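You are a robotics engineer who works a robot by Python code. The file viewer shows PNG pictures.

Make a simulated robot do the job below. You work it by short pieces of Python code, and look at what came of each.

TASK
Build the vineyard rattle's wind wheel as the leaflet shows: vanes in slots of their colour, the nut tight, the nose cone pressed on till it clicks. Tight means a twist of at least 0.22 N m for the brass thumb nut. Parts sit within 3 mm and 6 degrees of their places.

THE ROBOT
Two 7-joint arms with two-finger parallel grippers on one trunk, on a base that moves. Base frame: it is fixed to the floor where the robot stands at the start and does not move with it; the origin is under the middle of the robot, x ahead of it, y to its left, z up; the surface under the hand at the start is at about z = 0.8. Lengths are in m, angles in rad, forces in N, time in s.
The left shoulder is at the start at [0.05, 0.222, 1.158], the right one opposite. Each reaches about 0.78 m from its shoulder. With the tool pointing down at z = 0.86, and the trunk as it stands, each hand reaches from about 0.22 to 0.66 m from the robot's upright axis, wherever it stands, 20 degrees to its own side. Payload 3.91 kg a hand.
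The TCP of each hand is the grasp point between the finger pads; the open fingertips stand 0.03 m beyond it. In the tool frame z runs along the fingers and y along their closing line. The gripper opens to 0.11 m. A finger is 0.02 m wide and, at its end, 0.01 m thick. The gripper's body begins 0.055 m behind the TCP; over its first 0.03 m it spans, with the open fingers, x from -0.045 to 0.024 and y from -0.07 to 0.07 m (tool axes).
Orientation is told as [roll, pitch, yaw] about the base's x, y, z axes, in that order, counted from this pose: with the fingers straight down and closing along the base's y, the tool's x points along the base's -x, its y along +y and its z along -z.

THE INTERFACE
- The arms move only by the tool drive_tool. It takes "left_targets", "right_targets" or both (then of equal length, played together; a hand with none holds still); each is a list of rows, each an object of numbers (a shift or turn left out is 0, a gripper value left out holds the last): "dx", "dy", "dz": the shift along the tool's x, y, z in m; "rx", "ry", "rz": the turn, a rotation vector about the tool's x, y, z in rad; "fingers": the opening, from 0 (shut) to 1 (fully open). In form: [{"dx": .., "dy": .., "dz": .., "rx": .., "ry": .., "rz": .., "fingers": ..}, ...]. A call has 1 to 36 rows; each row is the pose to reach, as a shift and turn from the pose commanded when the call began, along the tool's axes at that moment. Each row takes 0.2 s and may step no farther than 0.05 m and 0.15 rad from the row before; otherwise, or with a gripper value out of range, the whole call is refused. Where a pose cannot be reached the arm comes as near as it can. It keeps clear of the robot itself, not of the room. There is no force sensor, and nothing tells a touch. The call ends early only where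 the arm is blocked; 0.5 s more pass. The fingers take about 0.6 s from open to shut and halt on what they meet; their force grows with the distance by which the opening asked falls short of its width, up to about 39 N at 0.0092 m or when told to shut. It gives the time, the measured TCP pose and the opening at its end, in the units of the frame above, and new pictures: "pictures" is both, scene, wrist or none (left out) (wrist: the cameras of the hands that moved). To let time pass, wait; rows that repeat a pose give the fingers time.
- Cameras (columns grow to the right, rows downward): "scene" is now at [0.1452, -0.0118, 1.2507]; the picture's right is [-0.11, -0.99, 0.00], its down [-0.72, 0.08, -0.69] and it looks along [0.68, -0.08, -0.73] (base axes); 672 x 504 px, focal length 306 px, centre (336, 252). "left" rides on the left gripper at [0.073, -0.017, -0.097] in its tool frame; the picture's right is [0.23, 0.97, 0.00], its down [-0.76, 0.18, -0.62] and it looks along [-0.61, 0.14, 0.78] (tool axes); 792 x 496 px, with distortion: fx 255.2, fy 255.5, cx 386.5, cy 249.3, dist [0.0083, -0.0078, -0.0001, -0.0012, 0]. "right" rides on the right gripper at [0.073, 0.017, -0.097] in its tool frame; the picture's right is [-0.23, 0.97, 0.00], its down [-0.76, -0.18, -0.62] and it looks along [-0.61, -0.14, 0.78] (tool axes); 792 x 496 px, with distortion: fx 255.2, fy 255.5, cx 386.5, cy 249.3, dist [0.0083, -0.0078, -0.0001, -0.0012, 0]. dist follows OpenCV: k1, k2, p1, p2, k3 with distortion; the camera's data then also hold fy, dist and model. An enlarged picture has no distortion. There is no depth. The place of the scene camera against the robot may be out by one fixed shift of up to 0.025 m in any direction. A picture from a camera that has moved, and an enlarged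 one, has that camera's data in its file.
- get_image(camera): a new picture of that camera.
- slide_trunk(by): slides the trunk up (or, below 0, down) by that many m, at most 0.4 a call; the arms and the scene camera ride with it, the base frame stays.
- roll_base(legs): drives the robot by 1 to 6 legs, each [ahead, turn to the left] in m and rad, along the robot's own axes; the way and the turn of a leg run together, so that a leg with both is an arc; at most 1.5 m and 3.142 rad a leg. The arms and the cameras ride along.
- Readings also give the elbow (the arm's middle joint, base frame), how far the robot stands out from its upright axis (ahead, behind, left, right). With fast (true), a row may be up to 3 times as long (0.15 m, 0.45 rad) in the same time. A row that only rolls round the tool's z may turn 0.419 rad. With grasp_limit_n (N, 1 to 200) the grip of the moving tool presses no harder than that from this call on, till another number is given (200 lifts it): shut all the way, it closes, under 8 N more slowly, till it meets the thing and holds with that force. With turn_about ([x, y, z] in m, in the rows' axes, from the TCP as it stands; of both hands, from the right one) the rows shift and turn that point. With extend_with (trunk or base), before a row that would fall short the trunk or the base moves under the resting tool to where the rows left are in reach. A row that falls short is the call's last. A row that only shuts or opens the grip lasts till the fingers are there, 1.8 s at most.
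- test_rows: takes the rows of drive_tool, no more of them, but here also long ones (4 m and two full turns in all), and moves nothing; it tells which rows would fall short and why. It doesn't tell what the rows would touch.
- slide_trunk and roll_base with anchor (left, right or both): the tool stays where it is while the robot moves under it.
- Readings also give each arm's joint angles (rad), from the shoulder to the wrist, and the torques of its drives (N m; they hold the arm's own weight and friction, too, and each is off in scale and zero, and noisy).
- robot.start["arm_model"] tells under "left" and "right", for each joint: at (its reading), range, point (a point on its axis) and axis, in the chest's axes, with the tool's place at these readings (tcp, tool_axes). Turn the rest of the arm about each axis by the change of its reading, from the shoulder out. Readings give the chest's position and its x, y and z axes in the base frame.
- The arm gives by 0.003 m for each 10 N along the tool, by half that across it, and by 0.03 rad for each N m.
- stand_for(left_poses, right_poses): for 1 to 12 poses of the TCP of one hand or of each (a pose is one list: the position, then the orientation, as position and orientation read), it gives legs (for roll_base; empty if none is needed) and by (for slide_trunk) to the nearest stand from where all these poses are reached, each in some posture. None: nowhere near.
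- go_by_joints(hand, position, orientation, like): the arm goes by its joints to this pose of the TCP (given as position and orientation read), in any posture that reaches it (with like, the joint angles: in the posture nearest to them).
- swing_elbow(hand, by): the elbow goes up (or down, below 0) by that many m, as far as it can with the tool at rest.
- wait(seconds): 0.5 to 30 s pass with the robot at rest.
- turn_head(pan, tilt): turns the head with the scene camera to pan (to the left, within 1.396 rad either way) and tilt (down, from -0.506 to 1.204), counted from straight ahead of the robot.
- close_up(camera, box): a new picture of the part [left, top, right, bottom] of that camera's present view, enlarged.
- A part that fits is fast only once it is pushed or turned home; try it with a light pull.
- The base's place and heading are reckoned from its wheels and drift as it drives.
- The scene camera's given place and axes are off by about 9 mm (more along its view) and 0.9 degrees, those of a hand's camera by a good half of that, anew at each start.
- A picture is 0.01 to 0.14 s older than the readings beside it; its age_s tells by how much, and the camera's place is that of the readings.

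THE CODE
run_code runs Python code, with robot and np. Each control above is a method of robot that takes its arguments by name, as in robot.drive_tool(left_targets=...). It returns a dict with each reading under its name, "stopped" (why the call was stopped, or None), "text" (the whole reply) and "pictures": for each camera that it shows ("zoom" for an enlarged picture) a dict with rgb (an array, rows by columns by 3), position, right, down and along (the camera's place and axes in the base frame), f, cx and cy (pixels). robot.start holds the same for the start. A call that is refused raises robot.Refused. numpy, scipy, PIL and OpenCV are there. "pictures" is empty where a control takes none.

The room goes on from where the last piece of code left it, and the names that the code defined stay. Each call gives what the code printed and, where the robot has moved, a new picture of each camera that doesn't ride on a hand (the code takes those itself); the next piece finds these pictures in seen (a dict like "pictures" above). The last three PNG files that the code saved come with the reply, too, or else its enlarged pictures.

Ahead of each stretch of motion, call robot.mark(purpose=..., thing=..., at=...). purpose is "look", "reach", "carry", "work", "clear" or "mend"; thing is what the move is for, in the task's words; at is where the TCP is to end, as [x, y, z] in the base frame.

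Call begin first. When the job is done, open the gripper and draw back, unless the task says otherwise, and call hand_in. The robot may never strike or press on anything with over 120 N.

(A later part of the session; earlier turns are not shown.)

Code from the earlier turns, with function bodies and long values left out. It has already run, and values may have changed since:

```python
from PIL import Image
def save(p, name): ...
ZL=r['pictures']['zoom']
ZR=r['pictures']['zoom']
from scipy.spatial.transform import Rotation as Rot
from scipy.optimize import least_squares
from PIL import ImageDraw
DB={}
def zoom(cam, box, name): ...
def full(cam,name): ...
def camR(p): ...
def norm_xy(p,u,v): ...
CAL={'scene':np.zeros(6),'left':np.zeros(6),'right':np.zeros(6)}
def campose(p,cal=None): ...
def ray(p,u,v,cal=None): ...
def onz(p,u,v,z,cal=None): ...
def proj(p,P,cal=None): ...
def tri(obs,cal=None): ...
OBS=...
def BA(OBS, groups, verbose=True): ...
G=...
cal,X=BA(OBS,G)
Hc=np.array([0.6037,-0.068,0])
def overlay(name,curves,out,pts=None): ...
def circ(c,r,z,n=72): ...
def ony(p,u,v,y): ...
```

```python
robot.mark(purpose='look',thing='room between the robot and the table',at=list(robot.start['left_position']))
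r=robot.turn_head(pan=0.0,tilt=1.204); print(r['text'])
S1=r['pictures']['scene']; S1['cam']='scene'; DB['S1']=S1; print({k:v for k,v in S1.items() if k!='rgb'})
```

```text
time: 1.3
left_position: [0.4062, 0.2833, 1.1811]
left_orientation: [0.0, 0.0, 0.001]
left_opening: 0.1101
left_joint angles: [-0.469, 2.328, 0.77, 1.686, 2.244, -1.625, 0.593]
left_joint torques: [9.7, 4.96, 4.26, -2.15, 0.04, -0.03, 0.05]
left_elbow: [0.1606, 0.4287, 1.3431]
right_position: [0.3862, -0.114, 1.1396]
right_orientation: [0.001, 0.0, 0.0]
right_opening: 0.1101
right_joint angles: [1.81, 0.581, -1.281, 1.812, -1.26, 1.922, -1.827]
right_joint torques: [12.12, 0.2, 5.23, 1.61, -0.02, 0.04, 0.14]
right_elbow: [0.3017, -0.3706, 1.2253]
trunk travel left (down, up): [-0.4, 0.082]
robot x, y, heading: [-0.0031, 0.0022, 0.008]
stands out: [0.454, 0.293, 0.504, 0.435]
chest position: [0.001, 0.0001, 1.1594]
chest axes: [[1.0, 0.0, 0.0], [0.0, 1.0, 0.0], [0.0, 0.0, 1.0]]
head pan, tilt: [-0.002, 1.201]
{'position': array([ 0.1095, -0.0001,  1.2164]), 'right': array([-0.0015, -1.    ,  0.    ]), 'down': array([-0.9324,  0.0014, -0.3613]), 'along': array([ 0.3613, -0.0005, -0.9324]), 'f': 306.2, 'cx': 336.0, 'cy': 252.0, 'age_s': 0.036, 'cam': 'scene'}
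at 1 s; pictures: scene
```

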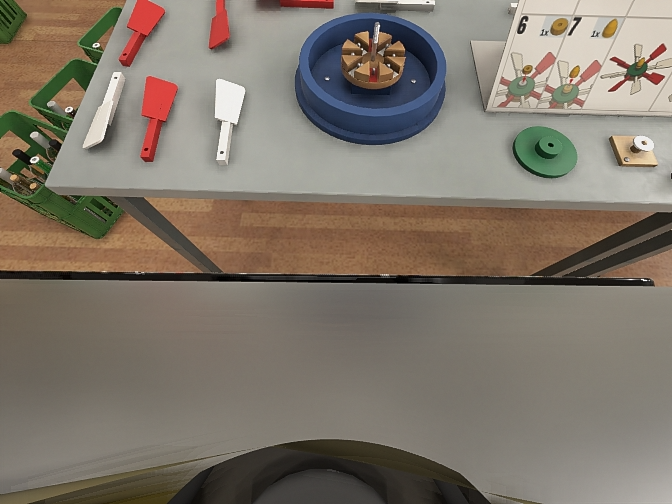

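```python
def stand_xy(legs):
    x,y,h=-0.0031,0.0022,0.008
    x,y,h=0,0,0
    for a,t in legs:
        if abs(t)<1e-6: x+=a*np.cos(h); y+=a*np.sin(h)
        else:
            x+=a/t*(np.sin(h+t)-np.sin(h)); y+=-a/t*(np.cos(h+t)-np.cos(h))
        h+=t
    return np.round([x,y,h],3)
for x in (0.88,0.92,0.96,1.0,1.1,1.2):
    r=robot.stand_for(left_poses=[[x,0.06,0.832,0,0,np.pi/2]]); print(x,r['text'].replace('\n',' '), stand_xy(r['legs']) if r.get('legs') else None)
r=robot.stand_for(left_poses=[[0.838,0.06,0.832,0,0,np.pi/2],[0.80,0.245,0.832,0,0,np.pi],[0.48,0.3,0.832,0,0,0],[0.70,0.39,0.832,0,0,0],[0.52,-0.068,0.885,0,0,np.pi],[0.604,-0.15,0.885,0,0,-np.pi/2]]); print(r['text'],stand_xy(r['legs']) if r.get('legs') else None)
r=robot.stand_for(left_poses=[[0.838,0.06,0.832,0,0,np.pi/2],[0.80,0.245,0.832,0,0,np.pi]],right_poses=[[0.834,-0.155,0.832,0,0,np.pi/2],[0.823,-0.43,0.832,0,0,-np.pi/2]]); print(r['text'],stand_xy(r['legs']) if r.get('legs') else None)
```

```text
0.88 legs: [[0.15, 0.0], [0.0, -1.047]] by: -0.1 [ 0.15   0.    -1.047]
0.92 legs: [[0.15, 0.0], [0.0, -1.047]] by: -0.1 [ 0.15   0.    -1.047]
0.96 legs: None by: None None
1.0 legs: None by: None None
1.1 legs: None by: None None
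1.2 legs: None by: None None
legs: [[0.0, 0.464], [0.1677, 0.0], [0.0, -1.511]]
by: 0.0 [ 0.15   0.075 -1.047]
legs: None
by: None None
at 1 s; pictures: scene
```

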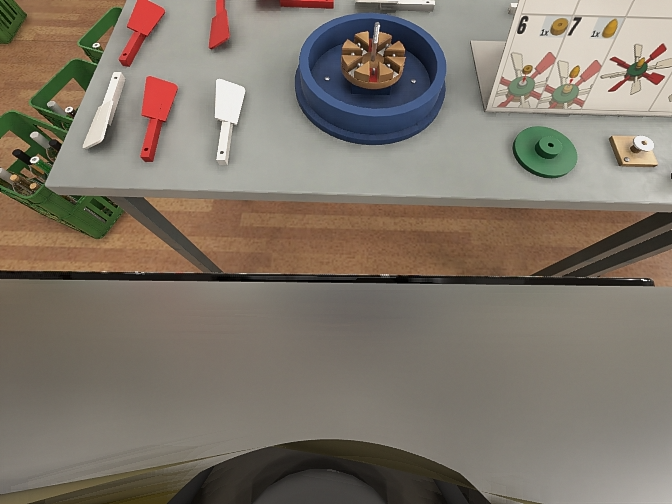

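```python
R0TOOL=np.diag([-1.,1,-1])
def Rtool(rpy): return Rot.from_euler('xyz',rpy).as_matrix()@R0TOOL
TL=np.array([0.4069,0.2811,1.1825])
z=zoom('left',[210,160,342,243],'l_f1'); z=zoom('left',[430,205,562,288],'l_f2')
Rt=Rtool([0,0,0.001])
print(Rt.T@(DB['L0']['position']-robot.start['left_position']), Rt.T@camR(DB['L0']))
def tp(x,y,z): return TL+Rt@np.array([x,y,z])
for n,s in (('l_f1',-1),('l_f2',1)):
    cur=[[tp(.01,s*.055,-.03),tp(.01,s*.055,.03),tp(-.01,s*.055,.03),tp(-.01,s*.055,-.03)],[tp(.01,s*.055,.03),tp(.01,s*.065,.03),tp(.01,s*.065,0)]]
    overlay(n,cur,n+'_o.png')
print('bottle',onz(DB['l_lf'],118,372,0.80),'wood',onz(DB['l_lf'],160,405,0.80),'support',onz(DB['l_lf'],255,250,0.802),onz(DB['l_lf'],343,272,0.802))
print('WD',onz(DB['l_lf'],272,327,0.8155),onz(DB['l_lf'],206,311,0.8155))
```

```text
[ 0.0723 -0.0191 -0.0984] [[ 0.227  -0.7607 -0.6081]
 [ 0.9739  0.1768  0.1424]
 [-0.0008 -0.6246  0.781 ]]
bottle [ 0.9871 -0.665   0.8   ] wood [ 1.052  -0.6545  0.8   ] support [ 0.7228 -0.365   0.802 ] [ 0.7317 -0.2802  0.802 ]
WD [ 0.8298 -0.3883  0.8155] [ 0.8206 -0.4534  0.8155]
at 1 s; pictures: l_f2.png, l_f1_o.png, l_f2_o.png
```

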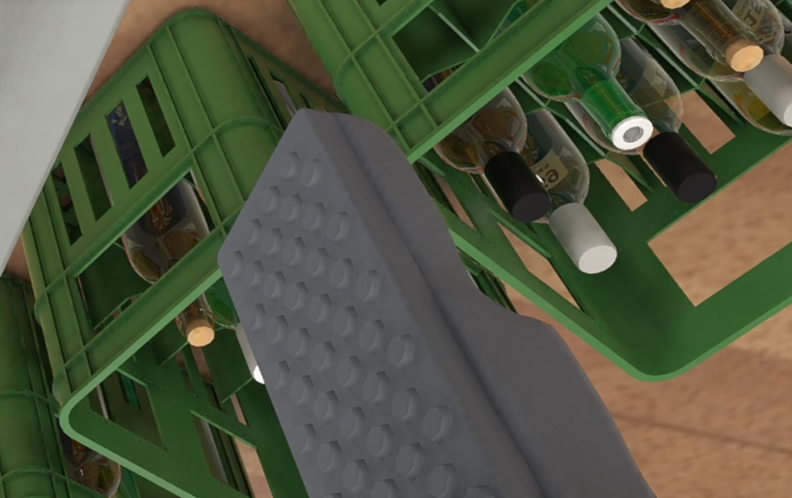

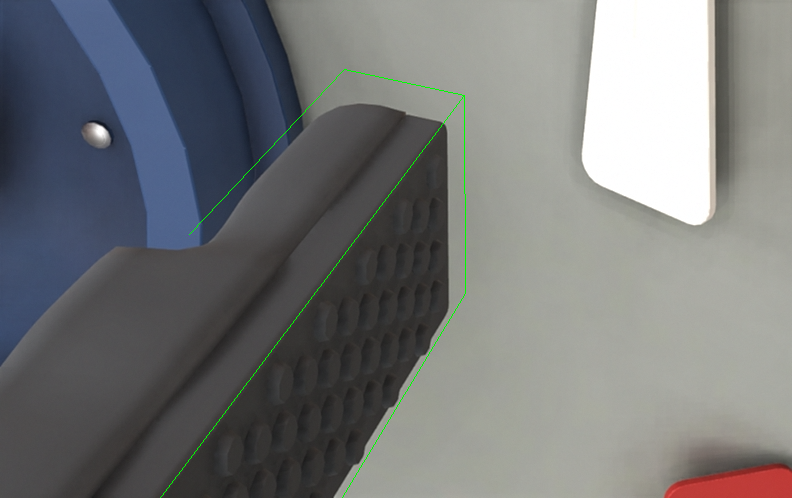

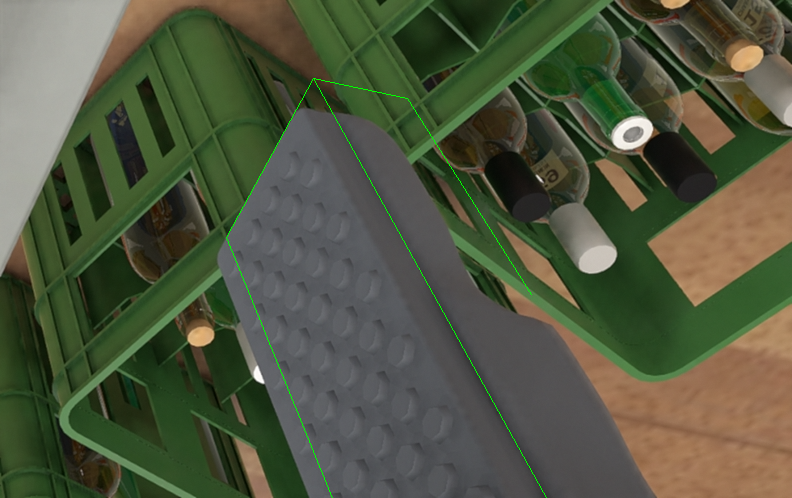

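```python
AM=robot.start['arm_model']
def fk(h,q):
    m=AM[h]; R=np.eye(3); t=np.zeros(3); pts=[]
    for i in range(7):
        p=np.array(m['point'][i]); a=np.array(m['axis'][i]); a=a/np.linalg.norm(a)
        pts.append(R@p+t)
        Ri=Rot.from_rotvec(a*(q[i]-m['at'][i])).as_matrix()
        t=t+R@(p-Ri@p); R=R@Ri
    return R@np.array(m['tcp'])+t, R@np.array(m['tool_axes']).T, np.array(pts)
def Rz(a): return Rot.from_euler('z',a).as_matrix()
def ik(h,P,Rt,stand,zc,q0,elev=None):
    Rb=Rz(stand[2]); o=np.array([stand[0],stand[1],zc]); Pl=Rb.T@(P-o); Rl=Rb.T@Rt
    lo,hi=np.array(AM[h]['range']).T; lo=lo.copy();hi=hi.copy(); lo[6]=-9;hi[6]=9
    def res(q):
        p,R,pts=fk(h,q); r=np.r_[(p-Pl)*100,Rot.from_matrix(R.T@Rl).as_rotvec()*30,(q[:6]-q0[:6])*0.02]
        if elev is not None: r=np.r_[r,(pts[3][2]+zc-elev)*1.0]
        return r
    s=least_squares(res,np.clip(q0,lo+1e-3,hi-1e-3),bounds=(lo,hi)); p,R,pts=fk(h,s.x)
    q=s.x.copy(); q[6]=(q[6]+np.pi)%(2*np.pi)-np.pi
    return q,np.linalg.norm(p-Pl),pts@Rb.T+o
VH={k:X[k].copy() for k in ('RA','RB','RC','RD','WA','WB','WC')}; VH['WD']=np.array([0.8295,-0.389,0.8155])
def ang(v): return np.arctan2(v[1],v[0])
# directions from the mid points of shank top at the blade root
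J={'RA':onz(DB['l_v1'],408,280,.8155),'WA':onz(DB['l_v1'],168,214,.8155),'WB':onz(DB['l_v1'],546,372,.8155),
   'RB':onz(DB['l_v2'],578,245,.8155),'RC':onz(DB['l_v2'],231,282,.8155),'RD':onz(DB['s_v3'],184,238,.8155),'WC':onz(DB['s_v3'],512,226,.8155),'WD':onz(DB['l_lf'],206,314,.8155)}
VA={k:ang(J[k]-VH[k]) for k in VH}
for k in VH: print(k,VH[k],np.degrees(VA[k]).round(1),np.linalg.norm(J[k]-VH[k]).round(4))
def u(a): return np.array([np.cos(a),np.sin(a),0])
q0=np.array(AM['left']['at'])
for stand,zc in (((0.14,-0.058,-0.785),1.159),((0.14,-0.058,-0.785),1.22)):
    print(stand,zc)
    for k in VH:
        P=VH[k]+0.04*u(VA[k]); P[2]=0.832; q,e,pts=ik('left',P,Rtool([0,0,VA[k]]),stand,zc,q0); print(k,q.round(2),round(e,4),pts[3].round(2))
    for a in range(0,360,45):
        A=np.radians(a-1); P=Hc+0.075*u(A); P[2]=0.885; q,e,pts=ik('left',P,Rtool([0,0,A]),stand,zc,q0); print(a,q.round(2),round(e,4),pts[3].round(2))
```

```text
RA [0.4379 0.3049 0.8155] 2.7 0.0654
RB [0.6605 0.3976 0.8155] -7.1 0.0637
RC [0.8462 0.2444 0.8155] -172.7 0.0625
RD [0.838  0.0166 0.8155] 87.8 0.0641
WA [0.4337 0.1809 0.8155] 2.9 0.0649
WB [0.5984 0.3983 0.8155] -176.8 0.0625
WC [ 0.8342 -0.1984  0.8155] 88.1 0.0642
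WD [ 0.8295 -0.389   0.8155] -93.1 0.0674
(0.14, -0.058, -0.785) 1.159
RA [-1.15  0.15  1.21  2.15  1.06 -1.56  0.06] 0.0 [0.19 0.29 1.03]
RB [-1.15  1.    1.05  1.16  1.43 -1.34 -0.25] 0.0 [0.42 0.34 1.09]
RC [-0.89  1.5   0.43  1.07  1.76 -1.15 -2.81] 0.0 [0.54 0.27 1.14]
RD [-1.15  2.23  0.    1.11  2.67 -0.78  1.8 ] 0.005 [0.62 0.11 1.22]
WA [-1.15  0.24  0.91  2.47  0.9  -1.58  0.54] 0.0 [0.21 0.31 1.03]
WB [-1.15  0.48  1.26  1.66  1.19 -1.5   3.05] 0.0 [0.28 0.34 1.05]
WC [-1.15  2.57  0.16  1.21  2.61 -0.73  2.23] 0.055 [0.61 0.01 1.24]
WD [-1.15  2.57  0.61  1.31  2.15 -0.74 -0.44] 0.1987 [0.61 0.   1.25]
0 [-0.93  2.03  0.45  1.87  1.7  -1.    1.33] 0.0 [0.6  0.16 1.23]
45 [-0.74  1.71  0.38  2.02  1.5  -1.19  2.09] 0.0 [0.57 0.24 1.18]
90 [-0.86  1.43  0.58  2.24  1.32 -1.41  2.94] 0.0 [0.53 0.28 1.13]
135 [-0.4   1.87 -0.11  2.41  1.36 -1.02 -2.22] 0.0 [0.57 0.23 1.23]
180 [-0.94  2.    0.47  2.4   1.36 -1.04 -1.2 ] 0.0 [0.6  0.17 1.22]
225 [-1.03  2.22  0.59  2.22  1.52 -0.96 -0.43] 0.0 [0.62 0.11 1.24]
270 [-1.05  2.28  0.59  2.    1.67 -0.93  0.13] 0.0 [0.62 0.09 1.24]
315 [-1.03  2.2   0.54  1.86  1.75 -0.95  0.68] 0.0 [0.62 0.11 1.24]
(0.14, -0.058, -0.785) 1.22
RA [-1.15  0.18  1.01  2.02  0.98 -1.36  0.07] 0.0 [0.2  0.3  1.09]
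RB [-1.15  1.12  0.71  1.01  1.67 -1.07 -0.3 ] 0.0 [0.45 0.33 1.16]
RC [-0.13  1.27 -0.1   0.92  1.46 -1.2  -2.87] 0.0 [0.54 0.26 1.13]
RD [-1.15  2.18  0.    1.25  2.56 -0.6   1.88] 0.0422 [0.62 0.12 1.27]
WA [-1.15  0.29  0.7   2.32  0.76 -1.38  0.57] 0.0 [0.22 0.31 1.09]
WB [-1.15  0.52  1.06  1.54  1.2  -1.29  3.05] 0.0 [0.29 0.34 1.11]
WC [-1.15  2.57  0.1   1.33  2.62 -0.56  2.25] 0.0934 [0.61 0.01 1.3 ]
WD [-1.15  2.57  0.52  1.37  2.16 -0.63 -0.43] 0.2299 [0.61 0.   1.31]
0 [-1.14  2.1   0.47  1.79  1.66 -0.82  1.36] 0.0 [0.62 0.13 1.27]
45 [-0.99  1.87  0.36  1.94  1.49 -0.9   2.15] 0.0 [0.6  0.2  1.26]
90 [-0.89  1.62  0.31  2.15  1.25 -1.07  3.03] 0.0 [0.56 0.25 1.22]
135 [-1.01  1.79  0.32  2.31  1.14 -0.99 -2.15] 0.0 [0.59 0.22 1.24]
180 [-1.15  2.14  0.43  2.3   1.17 -0.85 -1.05] 0.0 [0.62 0.12 1.27]
225 [-1.15  2.39  0.45  2.13  1.39 -0.72 -0.31] 0.0 [0.62 0.05 1.29]
270 [-1.15  2.44  0.44  1.92  1.65 -0.68  0.18] 0.0 [0.62 0.04 1.3 ]
315 [-1.15  2.34  0.42  1.78  1.77 -0.71  0.69] 0.0 [0.62 0.07 1.29]
at 1 s; pictures: none, as the robot has not moved
```

```python
for nm,uv,pn in (('RAtip',(220,57),'s_v1'),('WAtip',(543,47),'s_v1')):
    P=onz(DB[pn],*uv,0.8175); print(nm,P,np.linalg.norm(P[:2]-VH[nm[:2]][:2]))
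print('tipL',tri([('s_v1',152,51),('l_v1',412,440),('r_v1',390,425)]),'tipR',tri([('s_v1',288,75),('l_v1',340,410),('r_v1',275,429)]))
def targets():
    T={}
    for k in VH:
        P=VH[k]+0.04*u(VA[k]); P[2]=0.832; T[k]=(P,VA[k])
    for a in range(0,360,45):
        A=np.radians(a-1); P=Hc+0.075*u(A); P[2]=0.885; T[a]=(P,A)
    return T
qA=np.array([-0.4,1.9,0.3,1.6,1.6,-1.2,0]); qB=np.array([1.6,0.9,-1.4,1.6,1.6,-1.2,0])
for stand,zc in (((0.15,-0.087,-1.047),1.159),((0.15,0.0,-1.3),1.159)):
  for qq in (qA,qB):
    print(stand,zc,qq)
    for k,(P,A) in targets().items():
        q,e,pts=ik('left',P,Rtool([0,0,A]),stand,zc,qq); print('  ',k,q.round(2),round(e,4),pts[3].round(2))
```

```text
RAtip [0.5939 0.3117 0.8175] 0.15610580055571743
WAtip [0.5876 0.1857 0.8175] 0.15391247549250706
tipL (array([0.5891, 0.3311, 0.8277]), [0.3, 0.7, 0.9]) tipR (array([0.59  , 0.2883, 0.8088]), [0.2, 0.6, 0.5])
(0.15, -0.087, -1.047) 1.159 [-0.4  1.9  0.3  1.6  1.6 -1.2  0. ]
   RA [-1.15  1.71 -1.46  1.91  1.7   1.06  0.86] 0.0 [0.64 0.11 1.17]
   RB [-0.99  1.12  0.42  0.03  2.19 -1.37 -1.  ] 0.0284 [0.56 0.2  1.08]
   RC [-1.14  0.99  1.08  1.04  1.43 -1.35 -3.  ] 0.0 [0.53 0.22 1.09]
   RD [-0.22  1.84 -0.82  1.26  2.38 -0.77  1.82] 0.0 [0.63 0.1  1.22]
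   WA [-1.15  1.97 -1.25  2.34 -1.16 -0.96 -2.51] 0.0 [0.66 0.04 1.19]
   WB [-1.15  1.57 -1.51  1.38  1.47  1.1  -1.82] 0.0 [0.62 0.14 1.15]
   WC [-1.15  2.07  0.28  1.19  2.24 -0.86  2.31] 0.0 [ 0.66 -0.01  1.2 ]
   WD [-1.15  2.57  0.24  1.15  2.55 -0.75 -0.63] 0.1014 [ 0.62 -0.15  1.24]
   0 [-0.07  2.13 -0.75  2.1   1.81 -0.63  1.23] 0.0 [0.6  0.09 1.3 ]
   45 [-0.    2.25 -1.    2.2   1.85 -0.45  1.88] 0.0 [0.58 0.09 1.33]
   90 [-0.05  2.34 -1.12  2.39  1.54 -0.26  2.95] 0.0 [0.57 0.08 1.35]
   135 [-0.02  2.28 -1.08  2.51  1.19 -0.38 -2.14] 0.0125 [0.58 0.09 1.34]
   180 [-1.15  1.08  0.79  2.51  1.17 -1.51 -1.57] 0.0234 [0.54 0.21 1.09]
   225 [-0.83  1.27  0.52  2.49  1.18 -1.53 -0.59] 0.0 [0.59 0.16 1.09]
   270 [-0.7   1.37  0.44  2.29  1.28 -1.47  0.08] 0.0 [0.61 0.14 1.11]
   315 [-0.17  2.01 -0.47  2.14  1.65 -0.81  0.7 ] 0.0 [0.62 0.09 1.27]
(0.15, -0.087, -1.047) 1.159 [ 1.6  0.9 -1.4  1.6  1.6 -1.2  0. ]
   RA [ 0.2   1.88 -2.57  1.91  1.49  0.74  0.85] 0.0 [0.6  0.15 1.23]
   RB [ 1.77  2.37 -2.01  0.88  1.65 -1.25 -0.55] 0.0 [0.46 0.26 1.11]
   RC [ 1.6   2.03 -2.13  1.04  1.84 -1.11 -3.02] 0.0 [0.55 0.22 1.14]
   RD [ 1.3   1.74 -1.87  1.26  1.82 -1.05  2.02] 0.0 [0.61 0.16 1.16]
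   WA [ 0.89  2.57 -2.43  2.34  0.93 -0.31  1.04] 0.0 [0.42 0.24 1.3 ]
   WB [ 1.22  2.57 -2.39  1.38  2.29 -0.73  2.59] 0.0 [0.4  0.27 1.23]
   WC [ 1.26  1.31 -1.65  1.19  1.64 -1.19  2.46] 0.0 [0.66 0.04 1.13]
   WD [ 1.33  0.38 -1.42  0.14  1.48 -1.29 -0.83] 0.0321 [ 0.58 -0.21  1.09]
   0 [ 1.32  1.87 -1.68  2.1   1.45 -1.23  1.27] 0.0 [0.58 0.18 1.17]
   45 [ 1.29  2.07 -1.73  2.2   1.44 -1.17  1.96] 0.0 [0.54 0.22 1.19]
   90 [ 1.25  2.23 -1.78  2.39  1.35 -1.11  2.79] 0.0 [0.5  0.24 1.21]
   135 [ 0.43  2.17 -1.33  2.51  1.28 -0.67 -2.34] 0.0125 [0.56 0.16 1.3 ]
   180 [ 0.56  1.91 -1.22  2.51  1.27 -0.98 -1.37] 0.0234 [0.6  0.16 1.23]
   225 [ 1.28  1.7  -1.71  2.49  1.25 -1.29 -0.49] 0.0 [0.62 0.15 1.16]
   270 [ 1.32  1.65 -1.67  2.29  1.35 -1.3   0.13] 0.0 [0.62 0.13 1.16]
   315 [ 1.33  1.72 -1.66  2.14  1.42 -1.27  0.68] 0.0 [0.61 0.15 1.16]
(0.15, 0.0, -1.3) 1.159 [-0.4  1.9  0.3  1.6  1.6 -1.2  0. ]
   RA [-1.15  1.54 -1.5   2.04 -1.32 -1.14 -2.35] 0.0 [0.66 0.12 1.15]
   RB [ 1.43  2.57 -2.28  1.12  2.1  -0.96 -0.49] 0.0 [0.48 0.29 1.18]
   RC [-1.15  0.69  1.27  1.21  1.28 -1.44 -2.89] 0.0 [0.52 0.26 1.07]
   RD [-0.03  1.92 -1.28  1.34  2.73 -0.63  1.7 ] 0.0 [0.66 0.08 1.24]
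   WA [-1.15  1.81 -1.26  2.44 -1.04 -1.05 -2.55] 0.0 [0.67 0.04 1.17]
   WB [-1.15  1.43 -1.59  1.55  1.62  1.17 -1.92] 0.0 [0.64 0.14 1.13]
   WC [-1.01  1.78  0.3   1.19  2.01 -0.96  2.46] 0.0 [0.67 0.02 1.18]
   WD [-1.15  2.51  0.    1.04  2.82 -0.75 -0.71] 0.0973 [ 0.61 -0.16  1.24]
   0 [ 0.    2.21 -0.96  2.11  1.92 -0.51  1.28] 0.0 [0.62 0.07 1.32]
   45 [ 0.05  2.3  -1.19  2.23  1.9  -0.35  1.98] 0.0 [0.6  0.08 1.34]
   90 [-0.02  2.37 -1.27  2.43  1.37 -0.2  -3.  ] 0.0 [0.59 0.06 1.36]
   135 [ 0.06  2.28 -1.2   2.51  1.17 -0.37 -1.96] 0.0182 [0.61 0.08 1.34]
   180 [-1.15  1.    0.82  2.51  1.17 -1.54 -1.4 ] 0.0221 [0.59 0.21 1.09]
   225 [-0.91  1.16  0.65  2.46  1.18 -1.58 -0.48] 0.0 [0.62 0.16 1.08]
   270 [-0.82  1.2   0.64  2.26  1.25 -1.57  0.16] 0.0 [0.63 0.14 1.08]
   315 [-0.08  2.12 -0.71  2.13  1.77 -0.65  0.76] 0.0 [0.64 0.06 1.3 ]
(0.15, 0.0, -1.3) 1.159 [ 1.6  0.9 -1.4  1.6  1.6 -1.2  0. ]
   RA [ 0.76  2.57 -2.57  2.11 -0.89  0.18  3.02] 0.0507 [0.49 0.23 1.32]
   RB [-0.37  1.42 -2.47  1.12  1.57  1.25  1.56] 0.0 [0.65 0.12 1.11]
   RC [ 1.59  2.33 -2.07  1.21  1.74 -1.12 -2.87] 0.0 [0.55 0.26 1.15]
   RD [ 1.39  1.96 -1.99  1.34  1.8  -1.02  2.13] 0.0 [0.62 0.18 1.17]
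   WA [ 0.46  2.08 -2.57  2.44 -0.91 -0.55 -3.  ] 0.0 [0.61 0.16 1.27]
   WB [ 1.    2.57 -2.57  1.58  2.55 -0.54  2.64] 0.039 [0.48 0.26 1.28]
   WC [ 1.24  1.48 -1.7   1.19  1.72 -1.13  2.52] 0.0 [0.67 0.05 1.14]
   WD [ 1.31  0.58 -1.45  0.14  1.55 -1.27 -0.78] 0.0417 [ 0.59 -0.19  1.09]
   0 [ 1.31  2.02 -1.71  2.11  1.47 -1.18  1.39] 0.0 [0.61 0.19 1.19]
   45 [ 1.28  2.22 -1.77  2.23  1.44 -1.12  2.09] 0.0 [0.58 0.23 1.2 ]
   90 [ 1.22  2.34 -1.83  2.43  1.34 -1.06  2.96] 0.0 [0.55 0.25 1.22]
   135 [ 0.31  2.23 -1.33  2.51  1.25 -0.53 -2.09] 0.0182 [0.6  0.12 1.32]
   180 [ 0.43  1.98 -1.15  2.51  1.28 -0.87 -1.14] 0.0221 [0.64 0.12 1.26]
   225 [ 1.27  1.79 -1.71  2.46  1.27 -1.26 -0.36] 0.0 [0.65 0.13 1.17]
   270 [ 1.31  1.76 -1.68  2.26  1.37 -1.26  0.24] 0.0 [0.65 0.13 1.17]
   315 [ 1.32  1.85 -1.68  2.13  1.44 -1.23  0.79] 0.0 [0.64 0.15 1.17]
at 1 s; pictures: none, as the robot has not moved
```

```python
def targets(g=0.045):
    T={}
    for k in VH:
        P=VH[k]+g*u(VA[k]); P[2]=0.832; T[k]=(P,VA[k])
    for a in range(0,360,45):
        A=np.radians(a-1); P=Hc+(0.035+g)*u(A); P[2]=0.885; T[a]=(P,A)
    return T
qR=np.array([1.4,0.9,-1.3,1.6,-1.4,1.3,0])
for stand,zc in (((0.135,0.125,0.73),1.159),):
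    print(stand,zc, Rz(stand[2])@[0.05,-0.222,0]+[stand[0],stand[1],0])
    for k,(P,A) in targets().items():
        q,e,pts=ik('right',P,Rtool([0,0,A]),stand,zc,qR); print('  ',k,q.round(2),round(e,4),pts[3].round(2))
zoom('right',[225,205,357,288],'r_f1'); zoom('right',[455,160,587,243],'r_f2')
Rt=Rtool([0,0,0]); print(Rt.T@(DB['R0']['position']-robot.start['right_position']), Rt.T@camR(DB['R0']))
```

```text
(0.135, 0.125, 0.73) 1.159 [ 0.3203 -0.0071  0.    ]
   RA [ 1.27  0.57 -1.68  1.87 -1.9   1.39 -1.12] 0.0 [0.6  0.05 1.08]
   RB [ 1.33  0.22 -1.57  0.6  -1.66  1.34 -1.9 ] 0.0 [0.56 0.15 1.09]
   RC [ 1.3   0.63 -1.53  0.77 -1.64  1.33  0.75] 0.0 [0.61 0.04 1.09]
   RD [ 1.22  1.03 -1.49  0.93 -1.58  1.29  2.23] 0.0 [ 0.6  -0.08  1.1 ]
   WA [ 1.16  0.97 -1.68  2.27 -2.04  1.39 -1.11] 0.0 [ 0.6  -0.07  1.08]
   WB [ 1.32  0.35 -1.64  1.33 -1.77  1.36  1.69] 0.0 [0.58 0.12 1.09]
   WC [ 1.07  1.36 -1.49  0.82 -1.36  1.2   1.75] 0.0 [ 0.57 -0.17  1.12]
   WD [ 0.65  1.38 -1.86  0.14 -0.38  1.16 -2.19] 0.0655 [ 0.54 -0.2   1.1 ]
   0 [ 1.19  1.79 -1.55  1.88 -1.6   1.21 -2.3 ] 0.0 [ 0.49 -0.25  1.18]
   45 [ 1.19  1.69 -1.52  2.   -1.67  1.26 -2.86] 0.0 [ 0.51 -0.24  1.17]
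   90 [ 1.17  1.71 -1.54  2.22 -1.75  1.25  2.85] 0.0 [ 0.5  -0.24  1.17]
   135 [ 1.14  1.86 -1.6   2.43 -1.83  1.19  2.14] 0.0 [ 0.47 -0.26  1.19]
   180 [ 1.13  2.12 -1.7   2.48 -1.85  1.08  1.17] 0.0 [ 0.4  -0.29  1.22]
   225 [ 1.15  2.24 -1.74  2.33 -1.73  1.04  0.08] 0.0 [ 0.37 -0.29  1.22]
   270 [ 1.18  2.15 -1.69  2.1  -1.61  1.08 -0.87] 0.0 [ 0.39 -0.29  1.21]
   315 [ 1.19  1.96 -1.62  1.92 -1.57  1.15 -1.65] 0.0 [ 0.44 -0.28  1.19]
[ 0.0727  0.0162 -0.096 ] [[-0.2263 -0.7603 -0.6089]
 [ 0.9741 -0.1767 -0.1414]
 [-0.0001 -0.6251  0.7806]]
at 1 s; pictures: r_f1.png, r_f2.png
```

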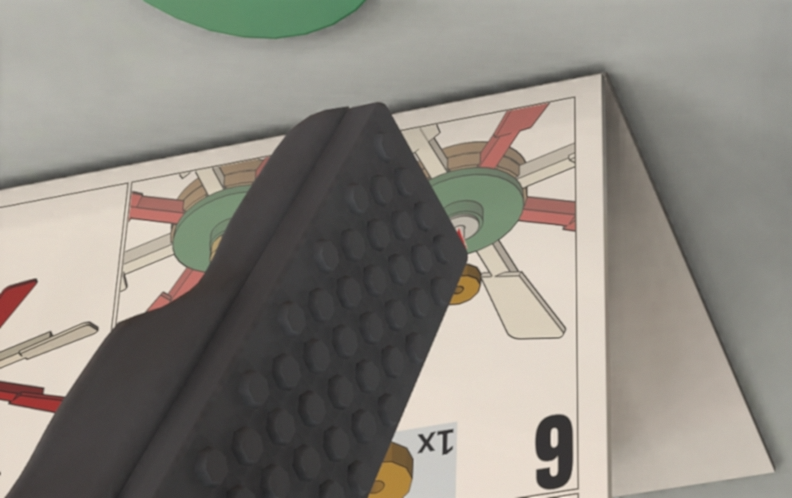

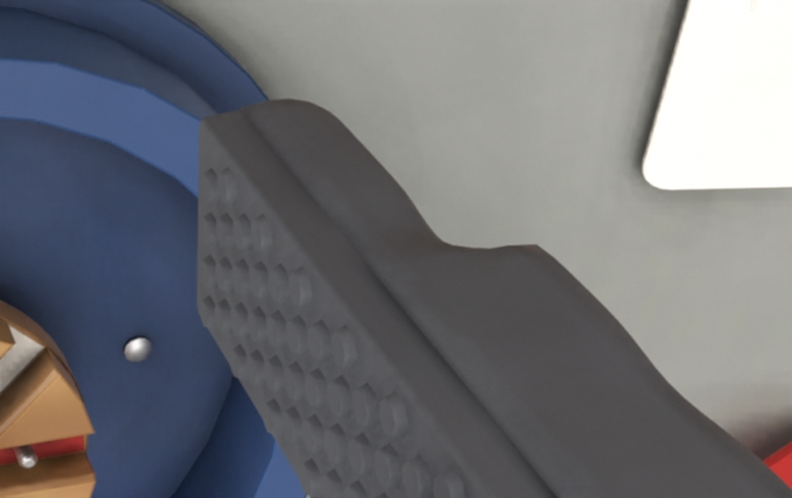

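```python
robot.mark(purpose='reach',thing='first red vane',at=[0.49,0.33,1.14])
r=robot.turn_head(pan=-0.6,tilt=0.8)
r=robot.roll_base(legs=[[0,1.06],[0.208,-0.33]]); print(r['text']); LAST=r
S2=r['pictures']['scene']; S2['cam']='scene'; DB['S2']=S2
full('right','R2'); full('left','L2');
```

```text
time: 7.2
left_position: [0.2494, 0.6359, 1.1811]
left_orientation: [-0.001, -0.002, 0.72]
left_opening: 0.1101
left_joint angles: [-0.468, 2.328, 0.768, 1.684, 2.244, -1.627, 0.593]
left_joint torques: [9.45, 4.98, 4.77, -2.41, 0.04, -0.01, 0.08]
left_elbow: [-0.0367, 0.5851, 1.3435]
right_position: [0.4957, 0.3263, 1.1389]
right_orientation: [0.0, 0.001, 0.72]
right_opening: 0.1101
right_joint angles: [1.808, 0.581, -1.279, 1.813, -1.26, 1.922, -1.826]
right_joint torques: [11.94, 0.16, 5.1, 1.52, -0.02, 0.07, 0.11]
right_elbow: [0.5988, 0.0785, 1.225]
trunk travel left (down, up): [-0.4, 0.082]
robot x, y, heading: [0.1309, 0.1598, 0.722]
stands out: [0.454, 0.293, 0.503, 0.435]
chest position: [0.1294, 0.1574, 1.1588]
chest axes: [[0.7516, 0.6596, -0.0003], [-0.6596, 0.7516, 0.0001], [0.0003, 0.0001, 1.0]]
head pan, tilt: [-0.6, 0.798]
at 7 s; pictures: scene, R2.png, L2.png
```

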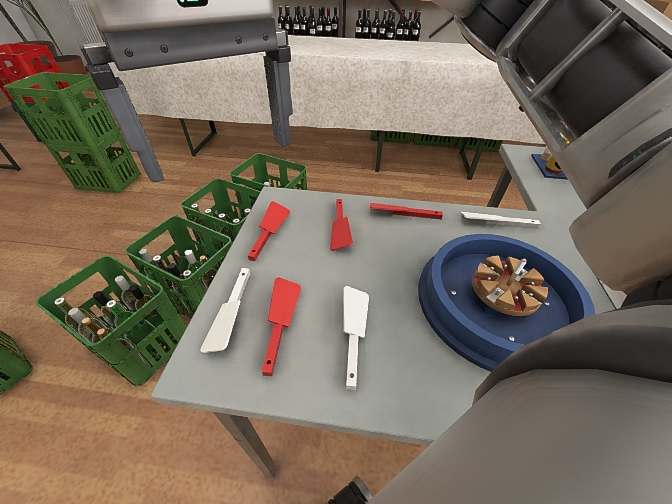

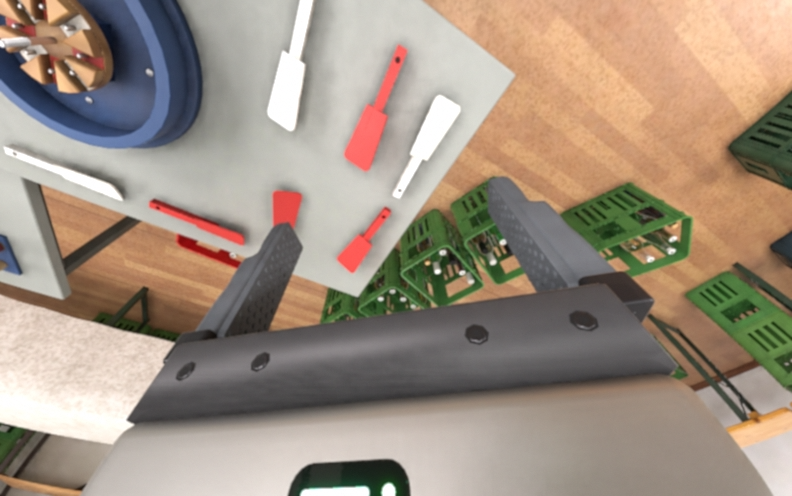

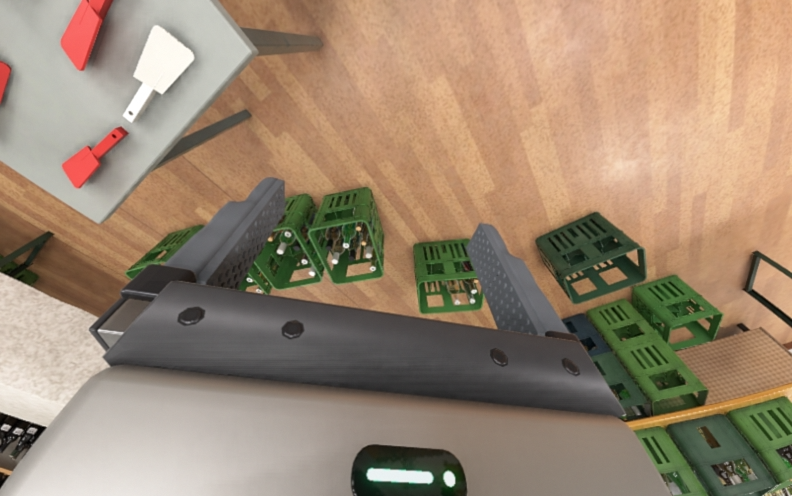

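```python
zoom('scene',[455,240,567,324],'s2_hub')
zoom('scene',[195,255,395,405],'s2_v1')
zoom('scene',[240,165,460,270],'s2_v2')
for n in ('s2_hub','s2_v1','s2_v2'):
    print(n,{k:proj(DB[n],X[k])[0].round(0).tolist() for k in X if (0<proj(DB[n],X[k])[0]).all() and (proj(DB[n],X[k])[0]<[672,504]).all()})
```

```text
s2_hub {'sp': [442.0, 130.0], 'p180': [395.0, 357.0], 'p135': [287.0, 314.0], 'p90': [228.0, 239.0], 'p45': [247.0, 177.0], 'p315': [427.0, 196.0], 'p270': [492.0, 270.0], 'p225': [481.0, 338.0], 'scrL': [10.0, 324.0], 'scrR': [573.0, 391.0]}
s2_v1 {'RA': [256.0, 364.0], 'WA': [536.0, 410.0], 'WB': [170.0, 67.0], 'RA_j': [302.0, 236.0], 'RA_e': [314.0, 177.0], 'RA_c1': [233.0, 396.0], 'RA_c2': [265.0, 401.0], 'RA_b1': [253.0, 222.0], 'RA_b2': [323.0, 244.0]}
s2_v2 {'scrL': [662.0, 486.0], 'WB': [17.0, 427.0], 'RB': [49.0, 356.0], 'RC': [311.0, 208.0], 'RD': [608.0, 240.0], 'tcorner': [79.0, 158.0]}
at 7 s; pictures: s2_hub.png, s2_v1.png, s2_v2.png
```

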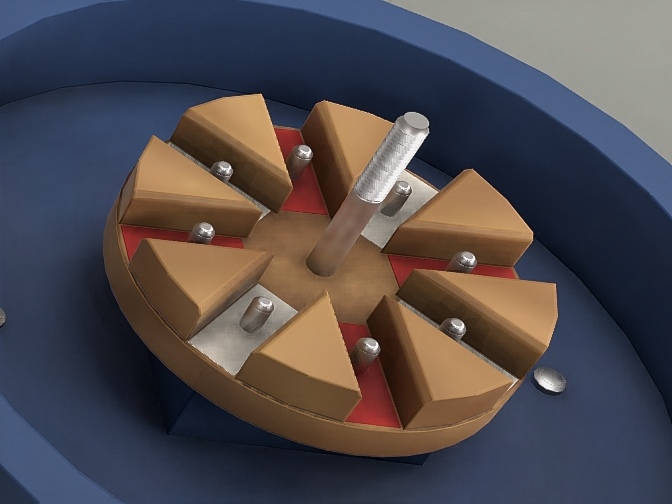

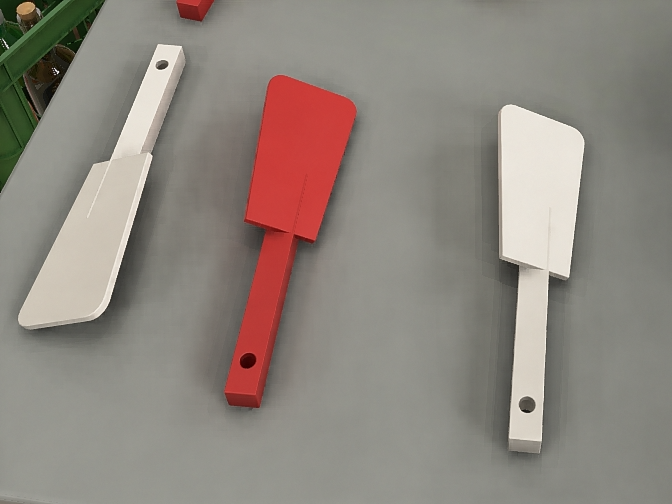

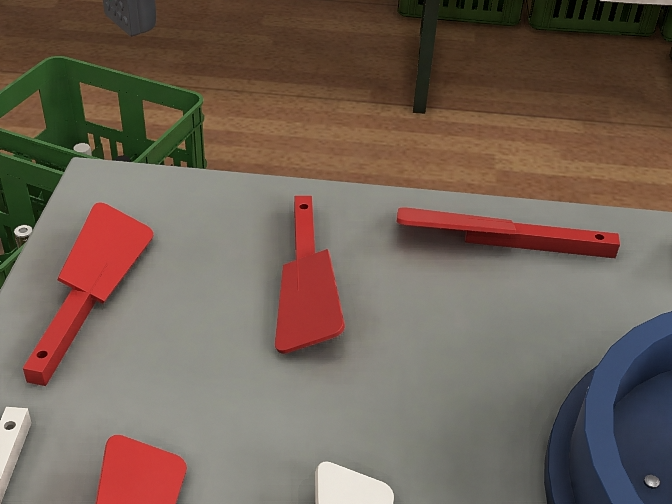

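```python
zoom('right',[0,0,170,110],'r2_hub')
zoom('right',[250,30,520,280],'r2_v')
zoom('left',[20,20,240,200],'l2_v')
for n in ('r2_hub','r2_v','l2_v'):
    print(n,{k:proj(DB[n],X[k])[0].round(0).tolist() for k in X if (0<proj(DB[n],X[k])[0]).all() and (proj(DB[n],X[k])[0]<[792,498]).all()})
```

```text
r2_hub {'sp': [19.0, 174.0], 'p180': [199.0, 34.0], 'p135': [324.0, 139.0], 'p90': [385.0, 257.0], 'p45': [360.0, 324.0], 'p315': [152.0, 227.0], 'p270': [75.0, 103.0], 'p225': [91.0, 17.0], 'scrL': [678.0, 336.0], 'scrR': [74.0, 27.0]}
r2_v {'RA': [414.0, 55.0], 'WB': [418.0, 316.0], 'RB': [386.0, 370.0], 'RC': [179.0, 444.0], 'RA_j': [365.0, 150.0], 'RA_e': [348.0, 196.0], 'RA_c1': [433.0, 35.0], 'RA_c2': [414.0, 21.0], 'RA_b1': [393.0, 169.0], 'RA_b2': [353.0, 143.0]}
l2_v {'WB': [405.0, 266.0], 'RB': [361.0, 327.0], 'RA_e': [252.0, 19.0], 'RA_b1': [312.0, 12.0]}
at 7 s; pictures: r2_hub.png, r2_v.png, l2_v.png
```

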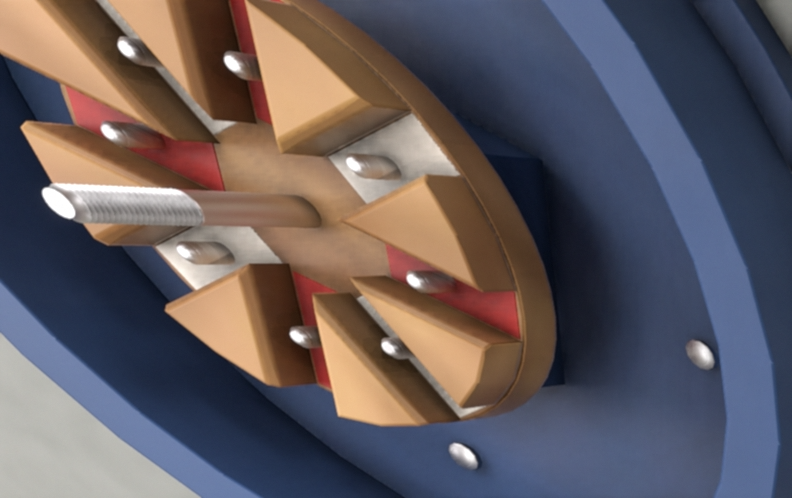

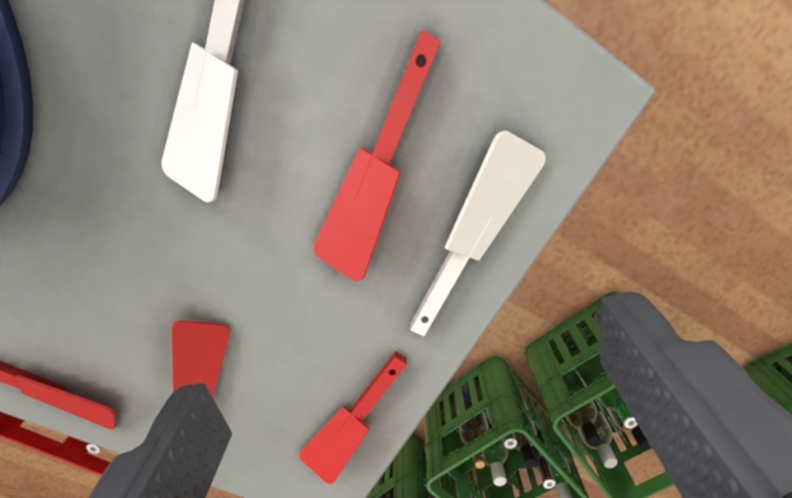

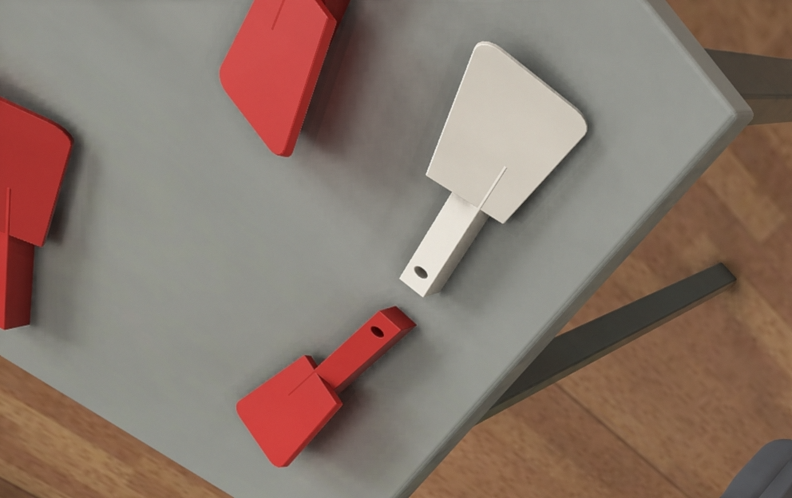

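```python
def add(k,*o): OBS.setdefault(k,[]).extend(o)
add('sp',('s2_hub',416,120),('r2_hub',58,201))
add('p180',('s2_hub',369,345),('r2_hub',231,62))
add('p135',('s2_hub',262,303),('r2_hub',354,163))
add('p90',('s2_hub',205,228),('r2_hub',414,279))
add('p45',('s2_hub',223,166),('r2_hub',388,345))
add('p0',('s2_hub',303,150),('r2_hub',297,334),('l_hub',412,393))
add('p315',('s2_hub',403,186),('r2_hub',184,249))
add('p270',('s2_hub',467,257),('r2_hub',109,129))
add('p225',('s2_hub',456,325),('r2_hub',126,45))
add('scrR',('s2_hub',549,380)); add('scrL',('r2_hub',700,353),('s2_v2',652,481))
add('RA',('s2_v1',248,360),('r2_v',421,61)); add('WA',('s2_v1',527,405)); add('WB',('s2_v1',162,64),('r2_v',425,319),('l2_v',421,272))
add('RB',('s2_v2',42,354),('r2_v',392,372),('l2_v',377,331)); add('RC',('s2_v2',304,206)); add('RD',('s2_v2',600,237))
add('RA_j',('s2_v1',293,233),('r2_v',372,154)); add('RA_b1',('s2_v1',245,219),('r2_v',399,172)); add('RA_b2',('s2_v1',315,240))
add('tcorner',('s2_v2',72,157))
for k in ('RA_c1','RA_c2','RA_e'): OBS.pop(k)
VIEW={n:(p['cam'],tuple(np.round(p['position'],4))) for n,p in DB.items()}
STAND={n:(0 if not n.lower().startswith(('s2','r2','l2')) else 1) for n in DB}
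MOUNT={'right':(np.array([0.073,0.017,-0.097]),np.array([[-0.2263,-0.7603,-0.6089],[0.9741,-0.1767,-0.1414],[0,-0.6251,0.7806]])),
       'left':(np.array([0.073,-0.017,-0.097]),np.array([[0.2263,-0.7603,-0.6089],[0.9741,0.1767,0.1414],[0,-0.6251,0.7806]]))}
def toolpic(p):
    t,R=MOUNT[p['cam']]; q=dict(p); q['position']=t; q['right'],q['down'],q['along']=R.T; return q
FING=[('r_f1',1,-1,382,102),('r_f1',-1,-1,467,256),('r_f2',1,1,203,121),('r_f2',-1,1,199,308),
      ('l_f1',1,-1,446,124),('l_f1',-1,-1,448,310),('l_f2',1,1,303,109),('l_f2',-1,1,219,258)]
def BA2(OBS,groups,cur=1,verbose=True):
    names=list(OBS); X0=np.array([X[n] if n in X else tri(OBS[n])[0] for n in names])
    cams=['scene','left','right']; sig={'scene':[.012]*3+[.009]*3,'left':[.003]*3+[.005]*3,'right':[.003]*3+[.005]*3}
    pics=sorted({o[0] for n in names for o in OBS[n]}); views=sorted({VIEW[n] for n in pics}); sts=sorted({STAND[n] for n in pics}-{cur})
    per={pn:[(i,uu,vv) for i,n in enumerate(names) for (q,uu,vv) in OBS[n] if q==pn] for pn in pics}
    o1=18;o2=o1+3*len(sts);o3=o2+6*len(views);o4=o3+3
    def res(x,out=None):
        cal={c:x[6*i:6*i+6] for i,c in enumerate(cams)}; XX=x[o4:].reshape(-1,3); r=[]
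        for c in cams: r+=list(cal[c]/sig[c])
        vn=x[o2:o3].reshape(-1,6); r+=list((vn/([.001]*3+[.001]*3)).ravel())
        for pn in pics:
            idx=[a[0] for a in per[pn]]; P=XX[idx]
            if STAND[pn]!=cur:
                s=x[o1+3*sts.index(STAND[pn]):][:3]; P=P@Rz(s[2]).T+[s[0],s[1],0]
            c=DB[pn]['cam']; e=proj(DB[pn],P,{c:cal[c]+vn[views.index(VIEW[pn])]})-np.array([a[1:] for a in per[pn]])
            r+=list(e.ravel()/1.5)
            if out is not None: out[pn]=np.abs(e).max().round(1)
        w,b,zt=x[o3:o4]; r+=[(w-0.009)/.001,b/.0005,(zt-.03)/.001]
        for pn,sx,sy,uu,vv in FING:
            e=proj(toolpic(DB[pn]),np.array([sx*w,sy*(.055+b),zt]),cal)[0]-[uu,vv]; r+=list(e/3)
            if out is not None: out[(pn,sx)]=e.round(1)
        for g in groups:
            zs=np.array([XX[names.index(n),2] for n in g]); r+=list((zs-zs.mean())/0.0003)
        return np.array(r)
    x0=np.r_[np.concatenate([CAL[c] for c in cams]),np.zeros(o3-18),.009,0,.03,X0.ravel()]
    s=least_squares(res,x0,x_scale='jac',loss='soft_l1')
    cal={c:s.x[6*i:6*i+6] for i,c in enumerate(cams)}; XX=dict(zip(names,s.x[o4:].reshape(-1,3)))
    out={}; res(s.x,out)
    if verbose:
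        print(cal,s.cost,'stands',s.x[o1:o2],'finger',s.x[o3:o4]); print(out); print(s.x[o2:o3].reshape(-1,6))
        for n in names: print(n,XX[n])
    return cal,XX,dict(zip(sts,s.x[o1:o2].reshape(-1,3)))
G=[['p0','p180','p135','p90','p45','p315','p270','p225'],['RA','WA','WB','RB','RC','WC','RD','RA_j'],['scrL','scrR']]
X_old=dict(X)
cal,X,ST=BA2(OBS,G); CAL.update(cal)
```

```text
{'scene': array([ 0.0047,  0.0131, -0.0128,  0.0056,  0.006 , -0.0138]), 'left': array([ 0.001 , -0.0022, -0.0002,  0.0022,  0.0028, -0.007 ]), 'right': array([ 0.0004, -0.0021,  0.0026,  0.0028, -0.0051,  0.0004])} 16.960921033615286 stands [-0.0029 -0.0002 -0.0059] finger [0.0094 0.0001 0.0296]
{'ZR': np.float64(0.9), 'l2_v': np.float64(0.6), 'l_hub': np.float64(1.0), 'l_v1': np.float64(1.7), 'l_v2': np.float64(0.6), 'l_v4': np.float64(0.7), 'r2_hub': np.float64(1.0), 'r2_v': np.float64(0.6), 'r_hub': np.float64(2.2), 'r_p': np.float64(0.5), 'r_v1': np.float64(1.9), 's2_hub': np.float64(1.0), 's2_v1': np.float64(0.9), 's2_v2': np.float64(0.5), 's_hub': np.float64(0.6), 's_p': np.float64(0.4), 's_v1': np.float64(0.9), 's_v2': np.float64(0.6), 's_v3': np.float64(1.1), ('r_f1', 1): array([0.4, 0.2]), ('r_f1', -1): array([ 0.3, -1.5]), ('r_f2', 1): array([-0.9, -0.6]), ('r_f2', -1): array([0.5, 1.8]), ('l_f1', 1): array([-0.1,  0.2]), ('l_f1', -1): array([-0.4, -0.1]), ('l_f2', 1): array([-0.4,  0. ]), ('l_f2', -1): array([ 1.1, -0.4])}
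[[-0.0005  0.0008 -0.0002 -0.0002 -0.0003 -0.0004]
 [ 0.0005 -0.0008  0.0006  0.0003  0.0003  0.0003]
 [-0.0002  0.0002 -0.0002  0.     -0.0002 -0.0002]
 [ 0.     -0.0002 -0.0001  0.     -0.      0.0001]
 [ 0.0001 -0.0001  0.0003  0.0002  0.0003  0.    ]
 [-0.0001  0.0002 -0.0004 -0.0001 -0.0002 -0.0001]]
sp [ 0.6073 -0.064   0.9089]
p180 [ 0.5718 -0.0636  0.8594]
p135 [ 0.5823 -0.0387  0.8593]
p90 [ 0.6073 -0.0289  0.8593]
p45 [ 0.6317 -0.0393  0.8595]
p315 [ 0.6313 -0.089   0.8594]
p270 [ 0.6062 -0.0989  0.8594]
p225 [ 0.5814 -0.0883  0.8594]
scrL [0.6079 0.0162 0.8106]
scrR [ 0.6061 -0.1439  0.8107]
RA [0.4372 0.3092 0.8107]
WA [0.4339 0.1846 0.8107]
WB [0.5973 0.4044 0.8107]
RB [0.6595 0.4039 0.8108]
RC [0.8472 0.2518 0.8107]
WC [ 0.8395 -0.1928  0.8107]
RD [0.8408 0.0229 0.8107]
RA_j [0.5024 0.3051 0.8108]
RA_b1 [0.502  0.3278 0.8195]
RA_b2 [0.5035 0.2952 0.8047]
peg [ 0.462  -0.5128  0.8229]
nut [ 0.4718 -0.6268  0.8089]
cone [ 0.4109 -0.5815  0.8359]
pscr [ 0.44   -0.4902  0.8068]
tcorner [0.9132 0.4623 0.7928]
p0 [ 0.6417 -0.0641  0.8594]
at 7 s; pictures: none, as the robot has not moved
```

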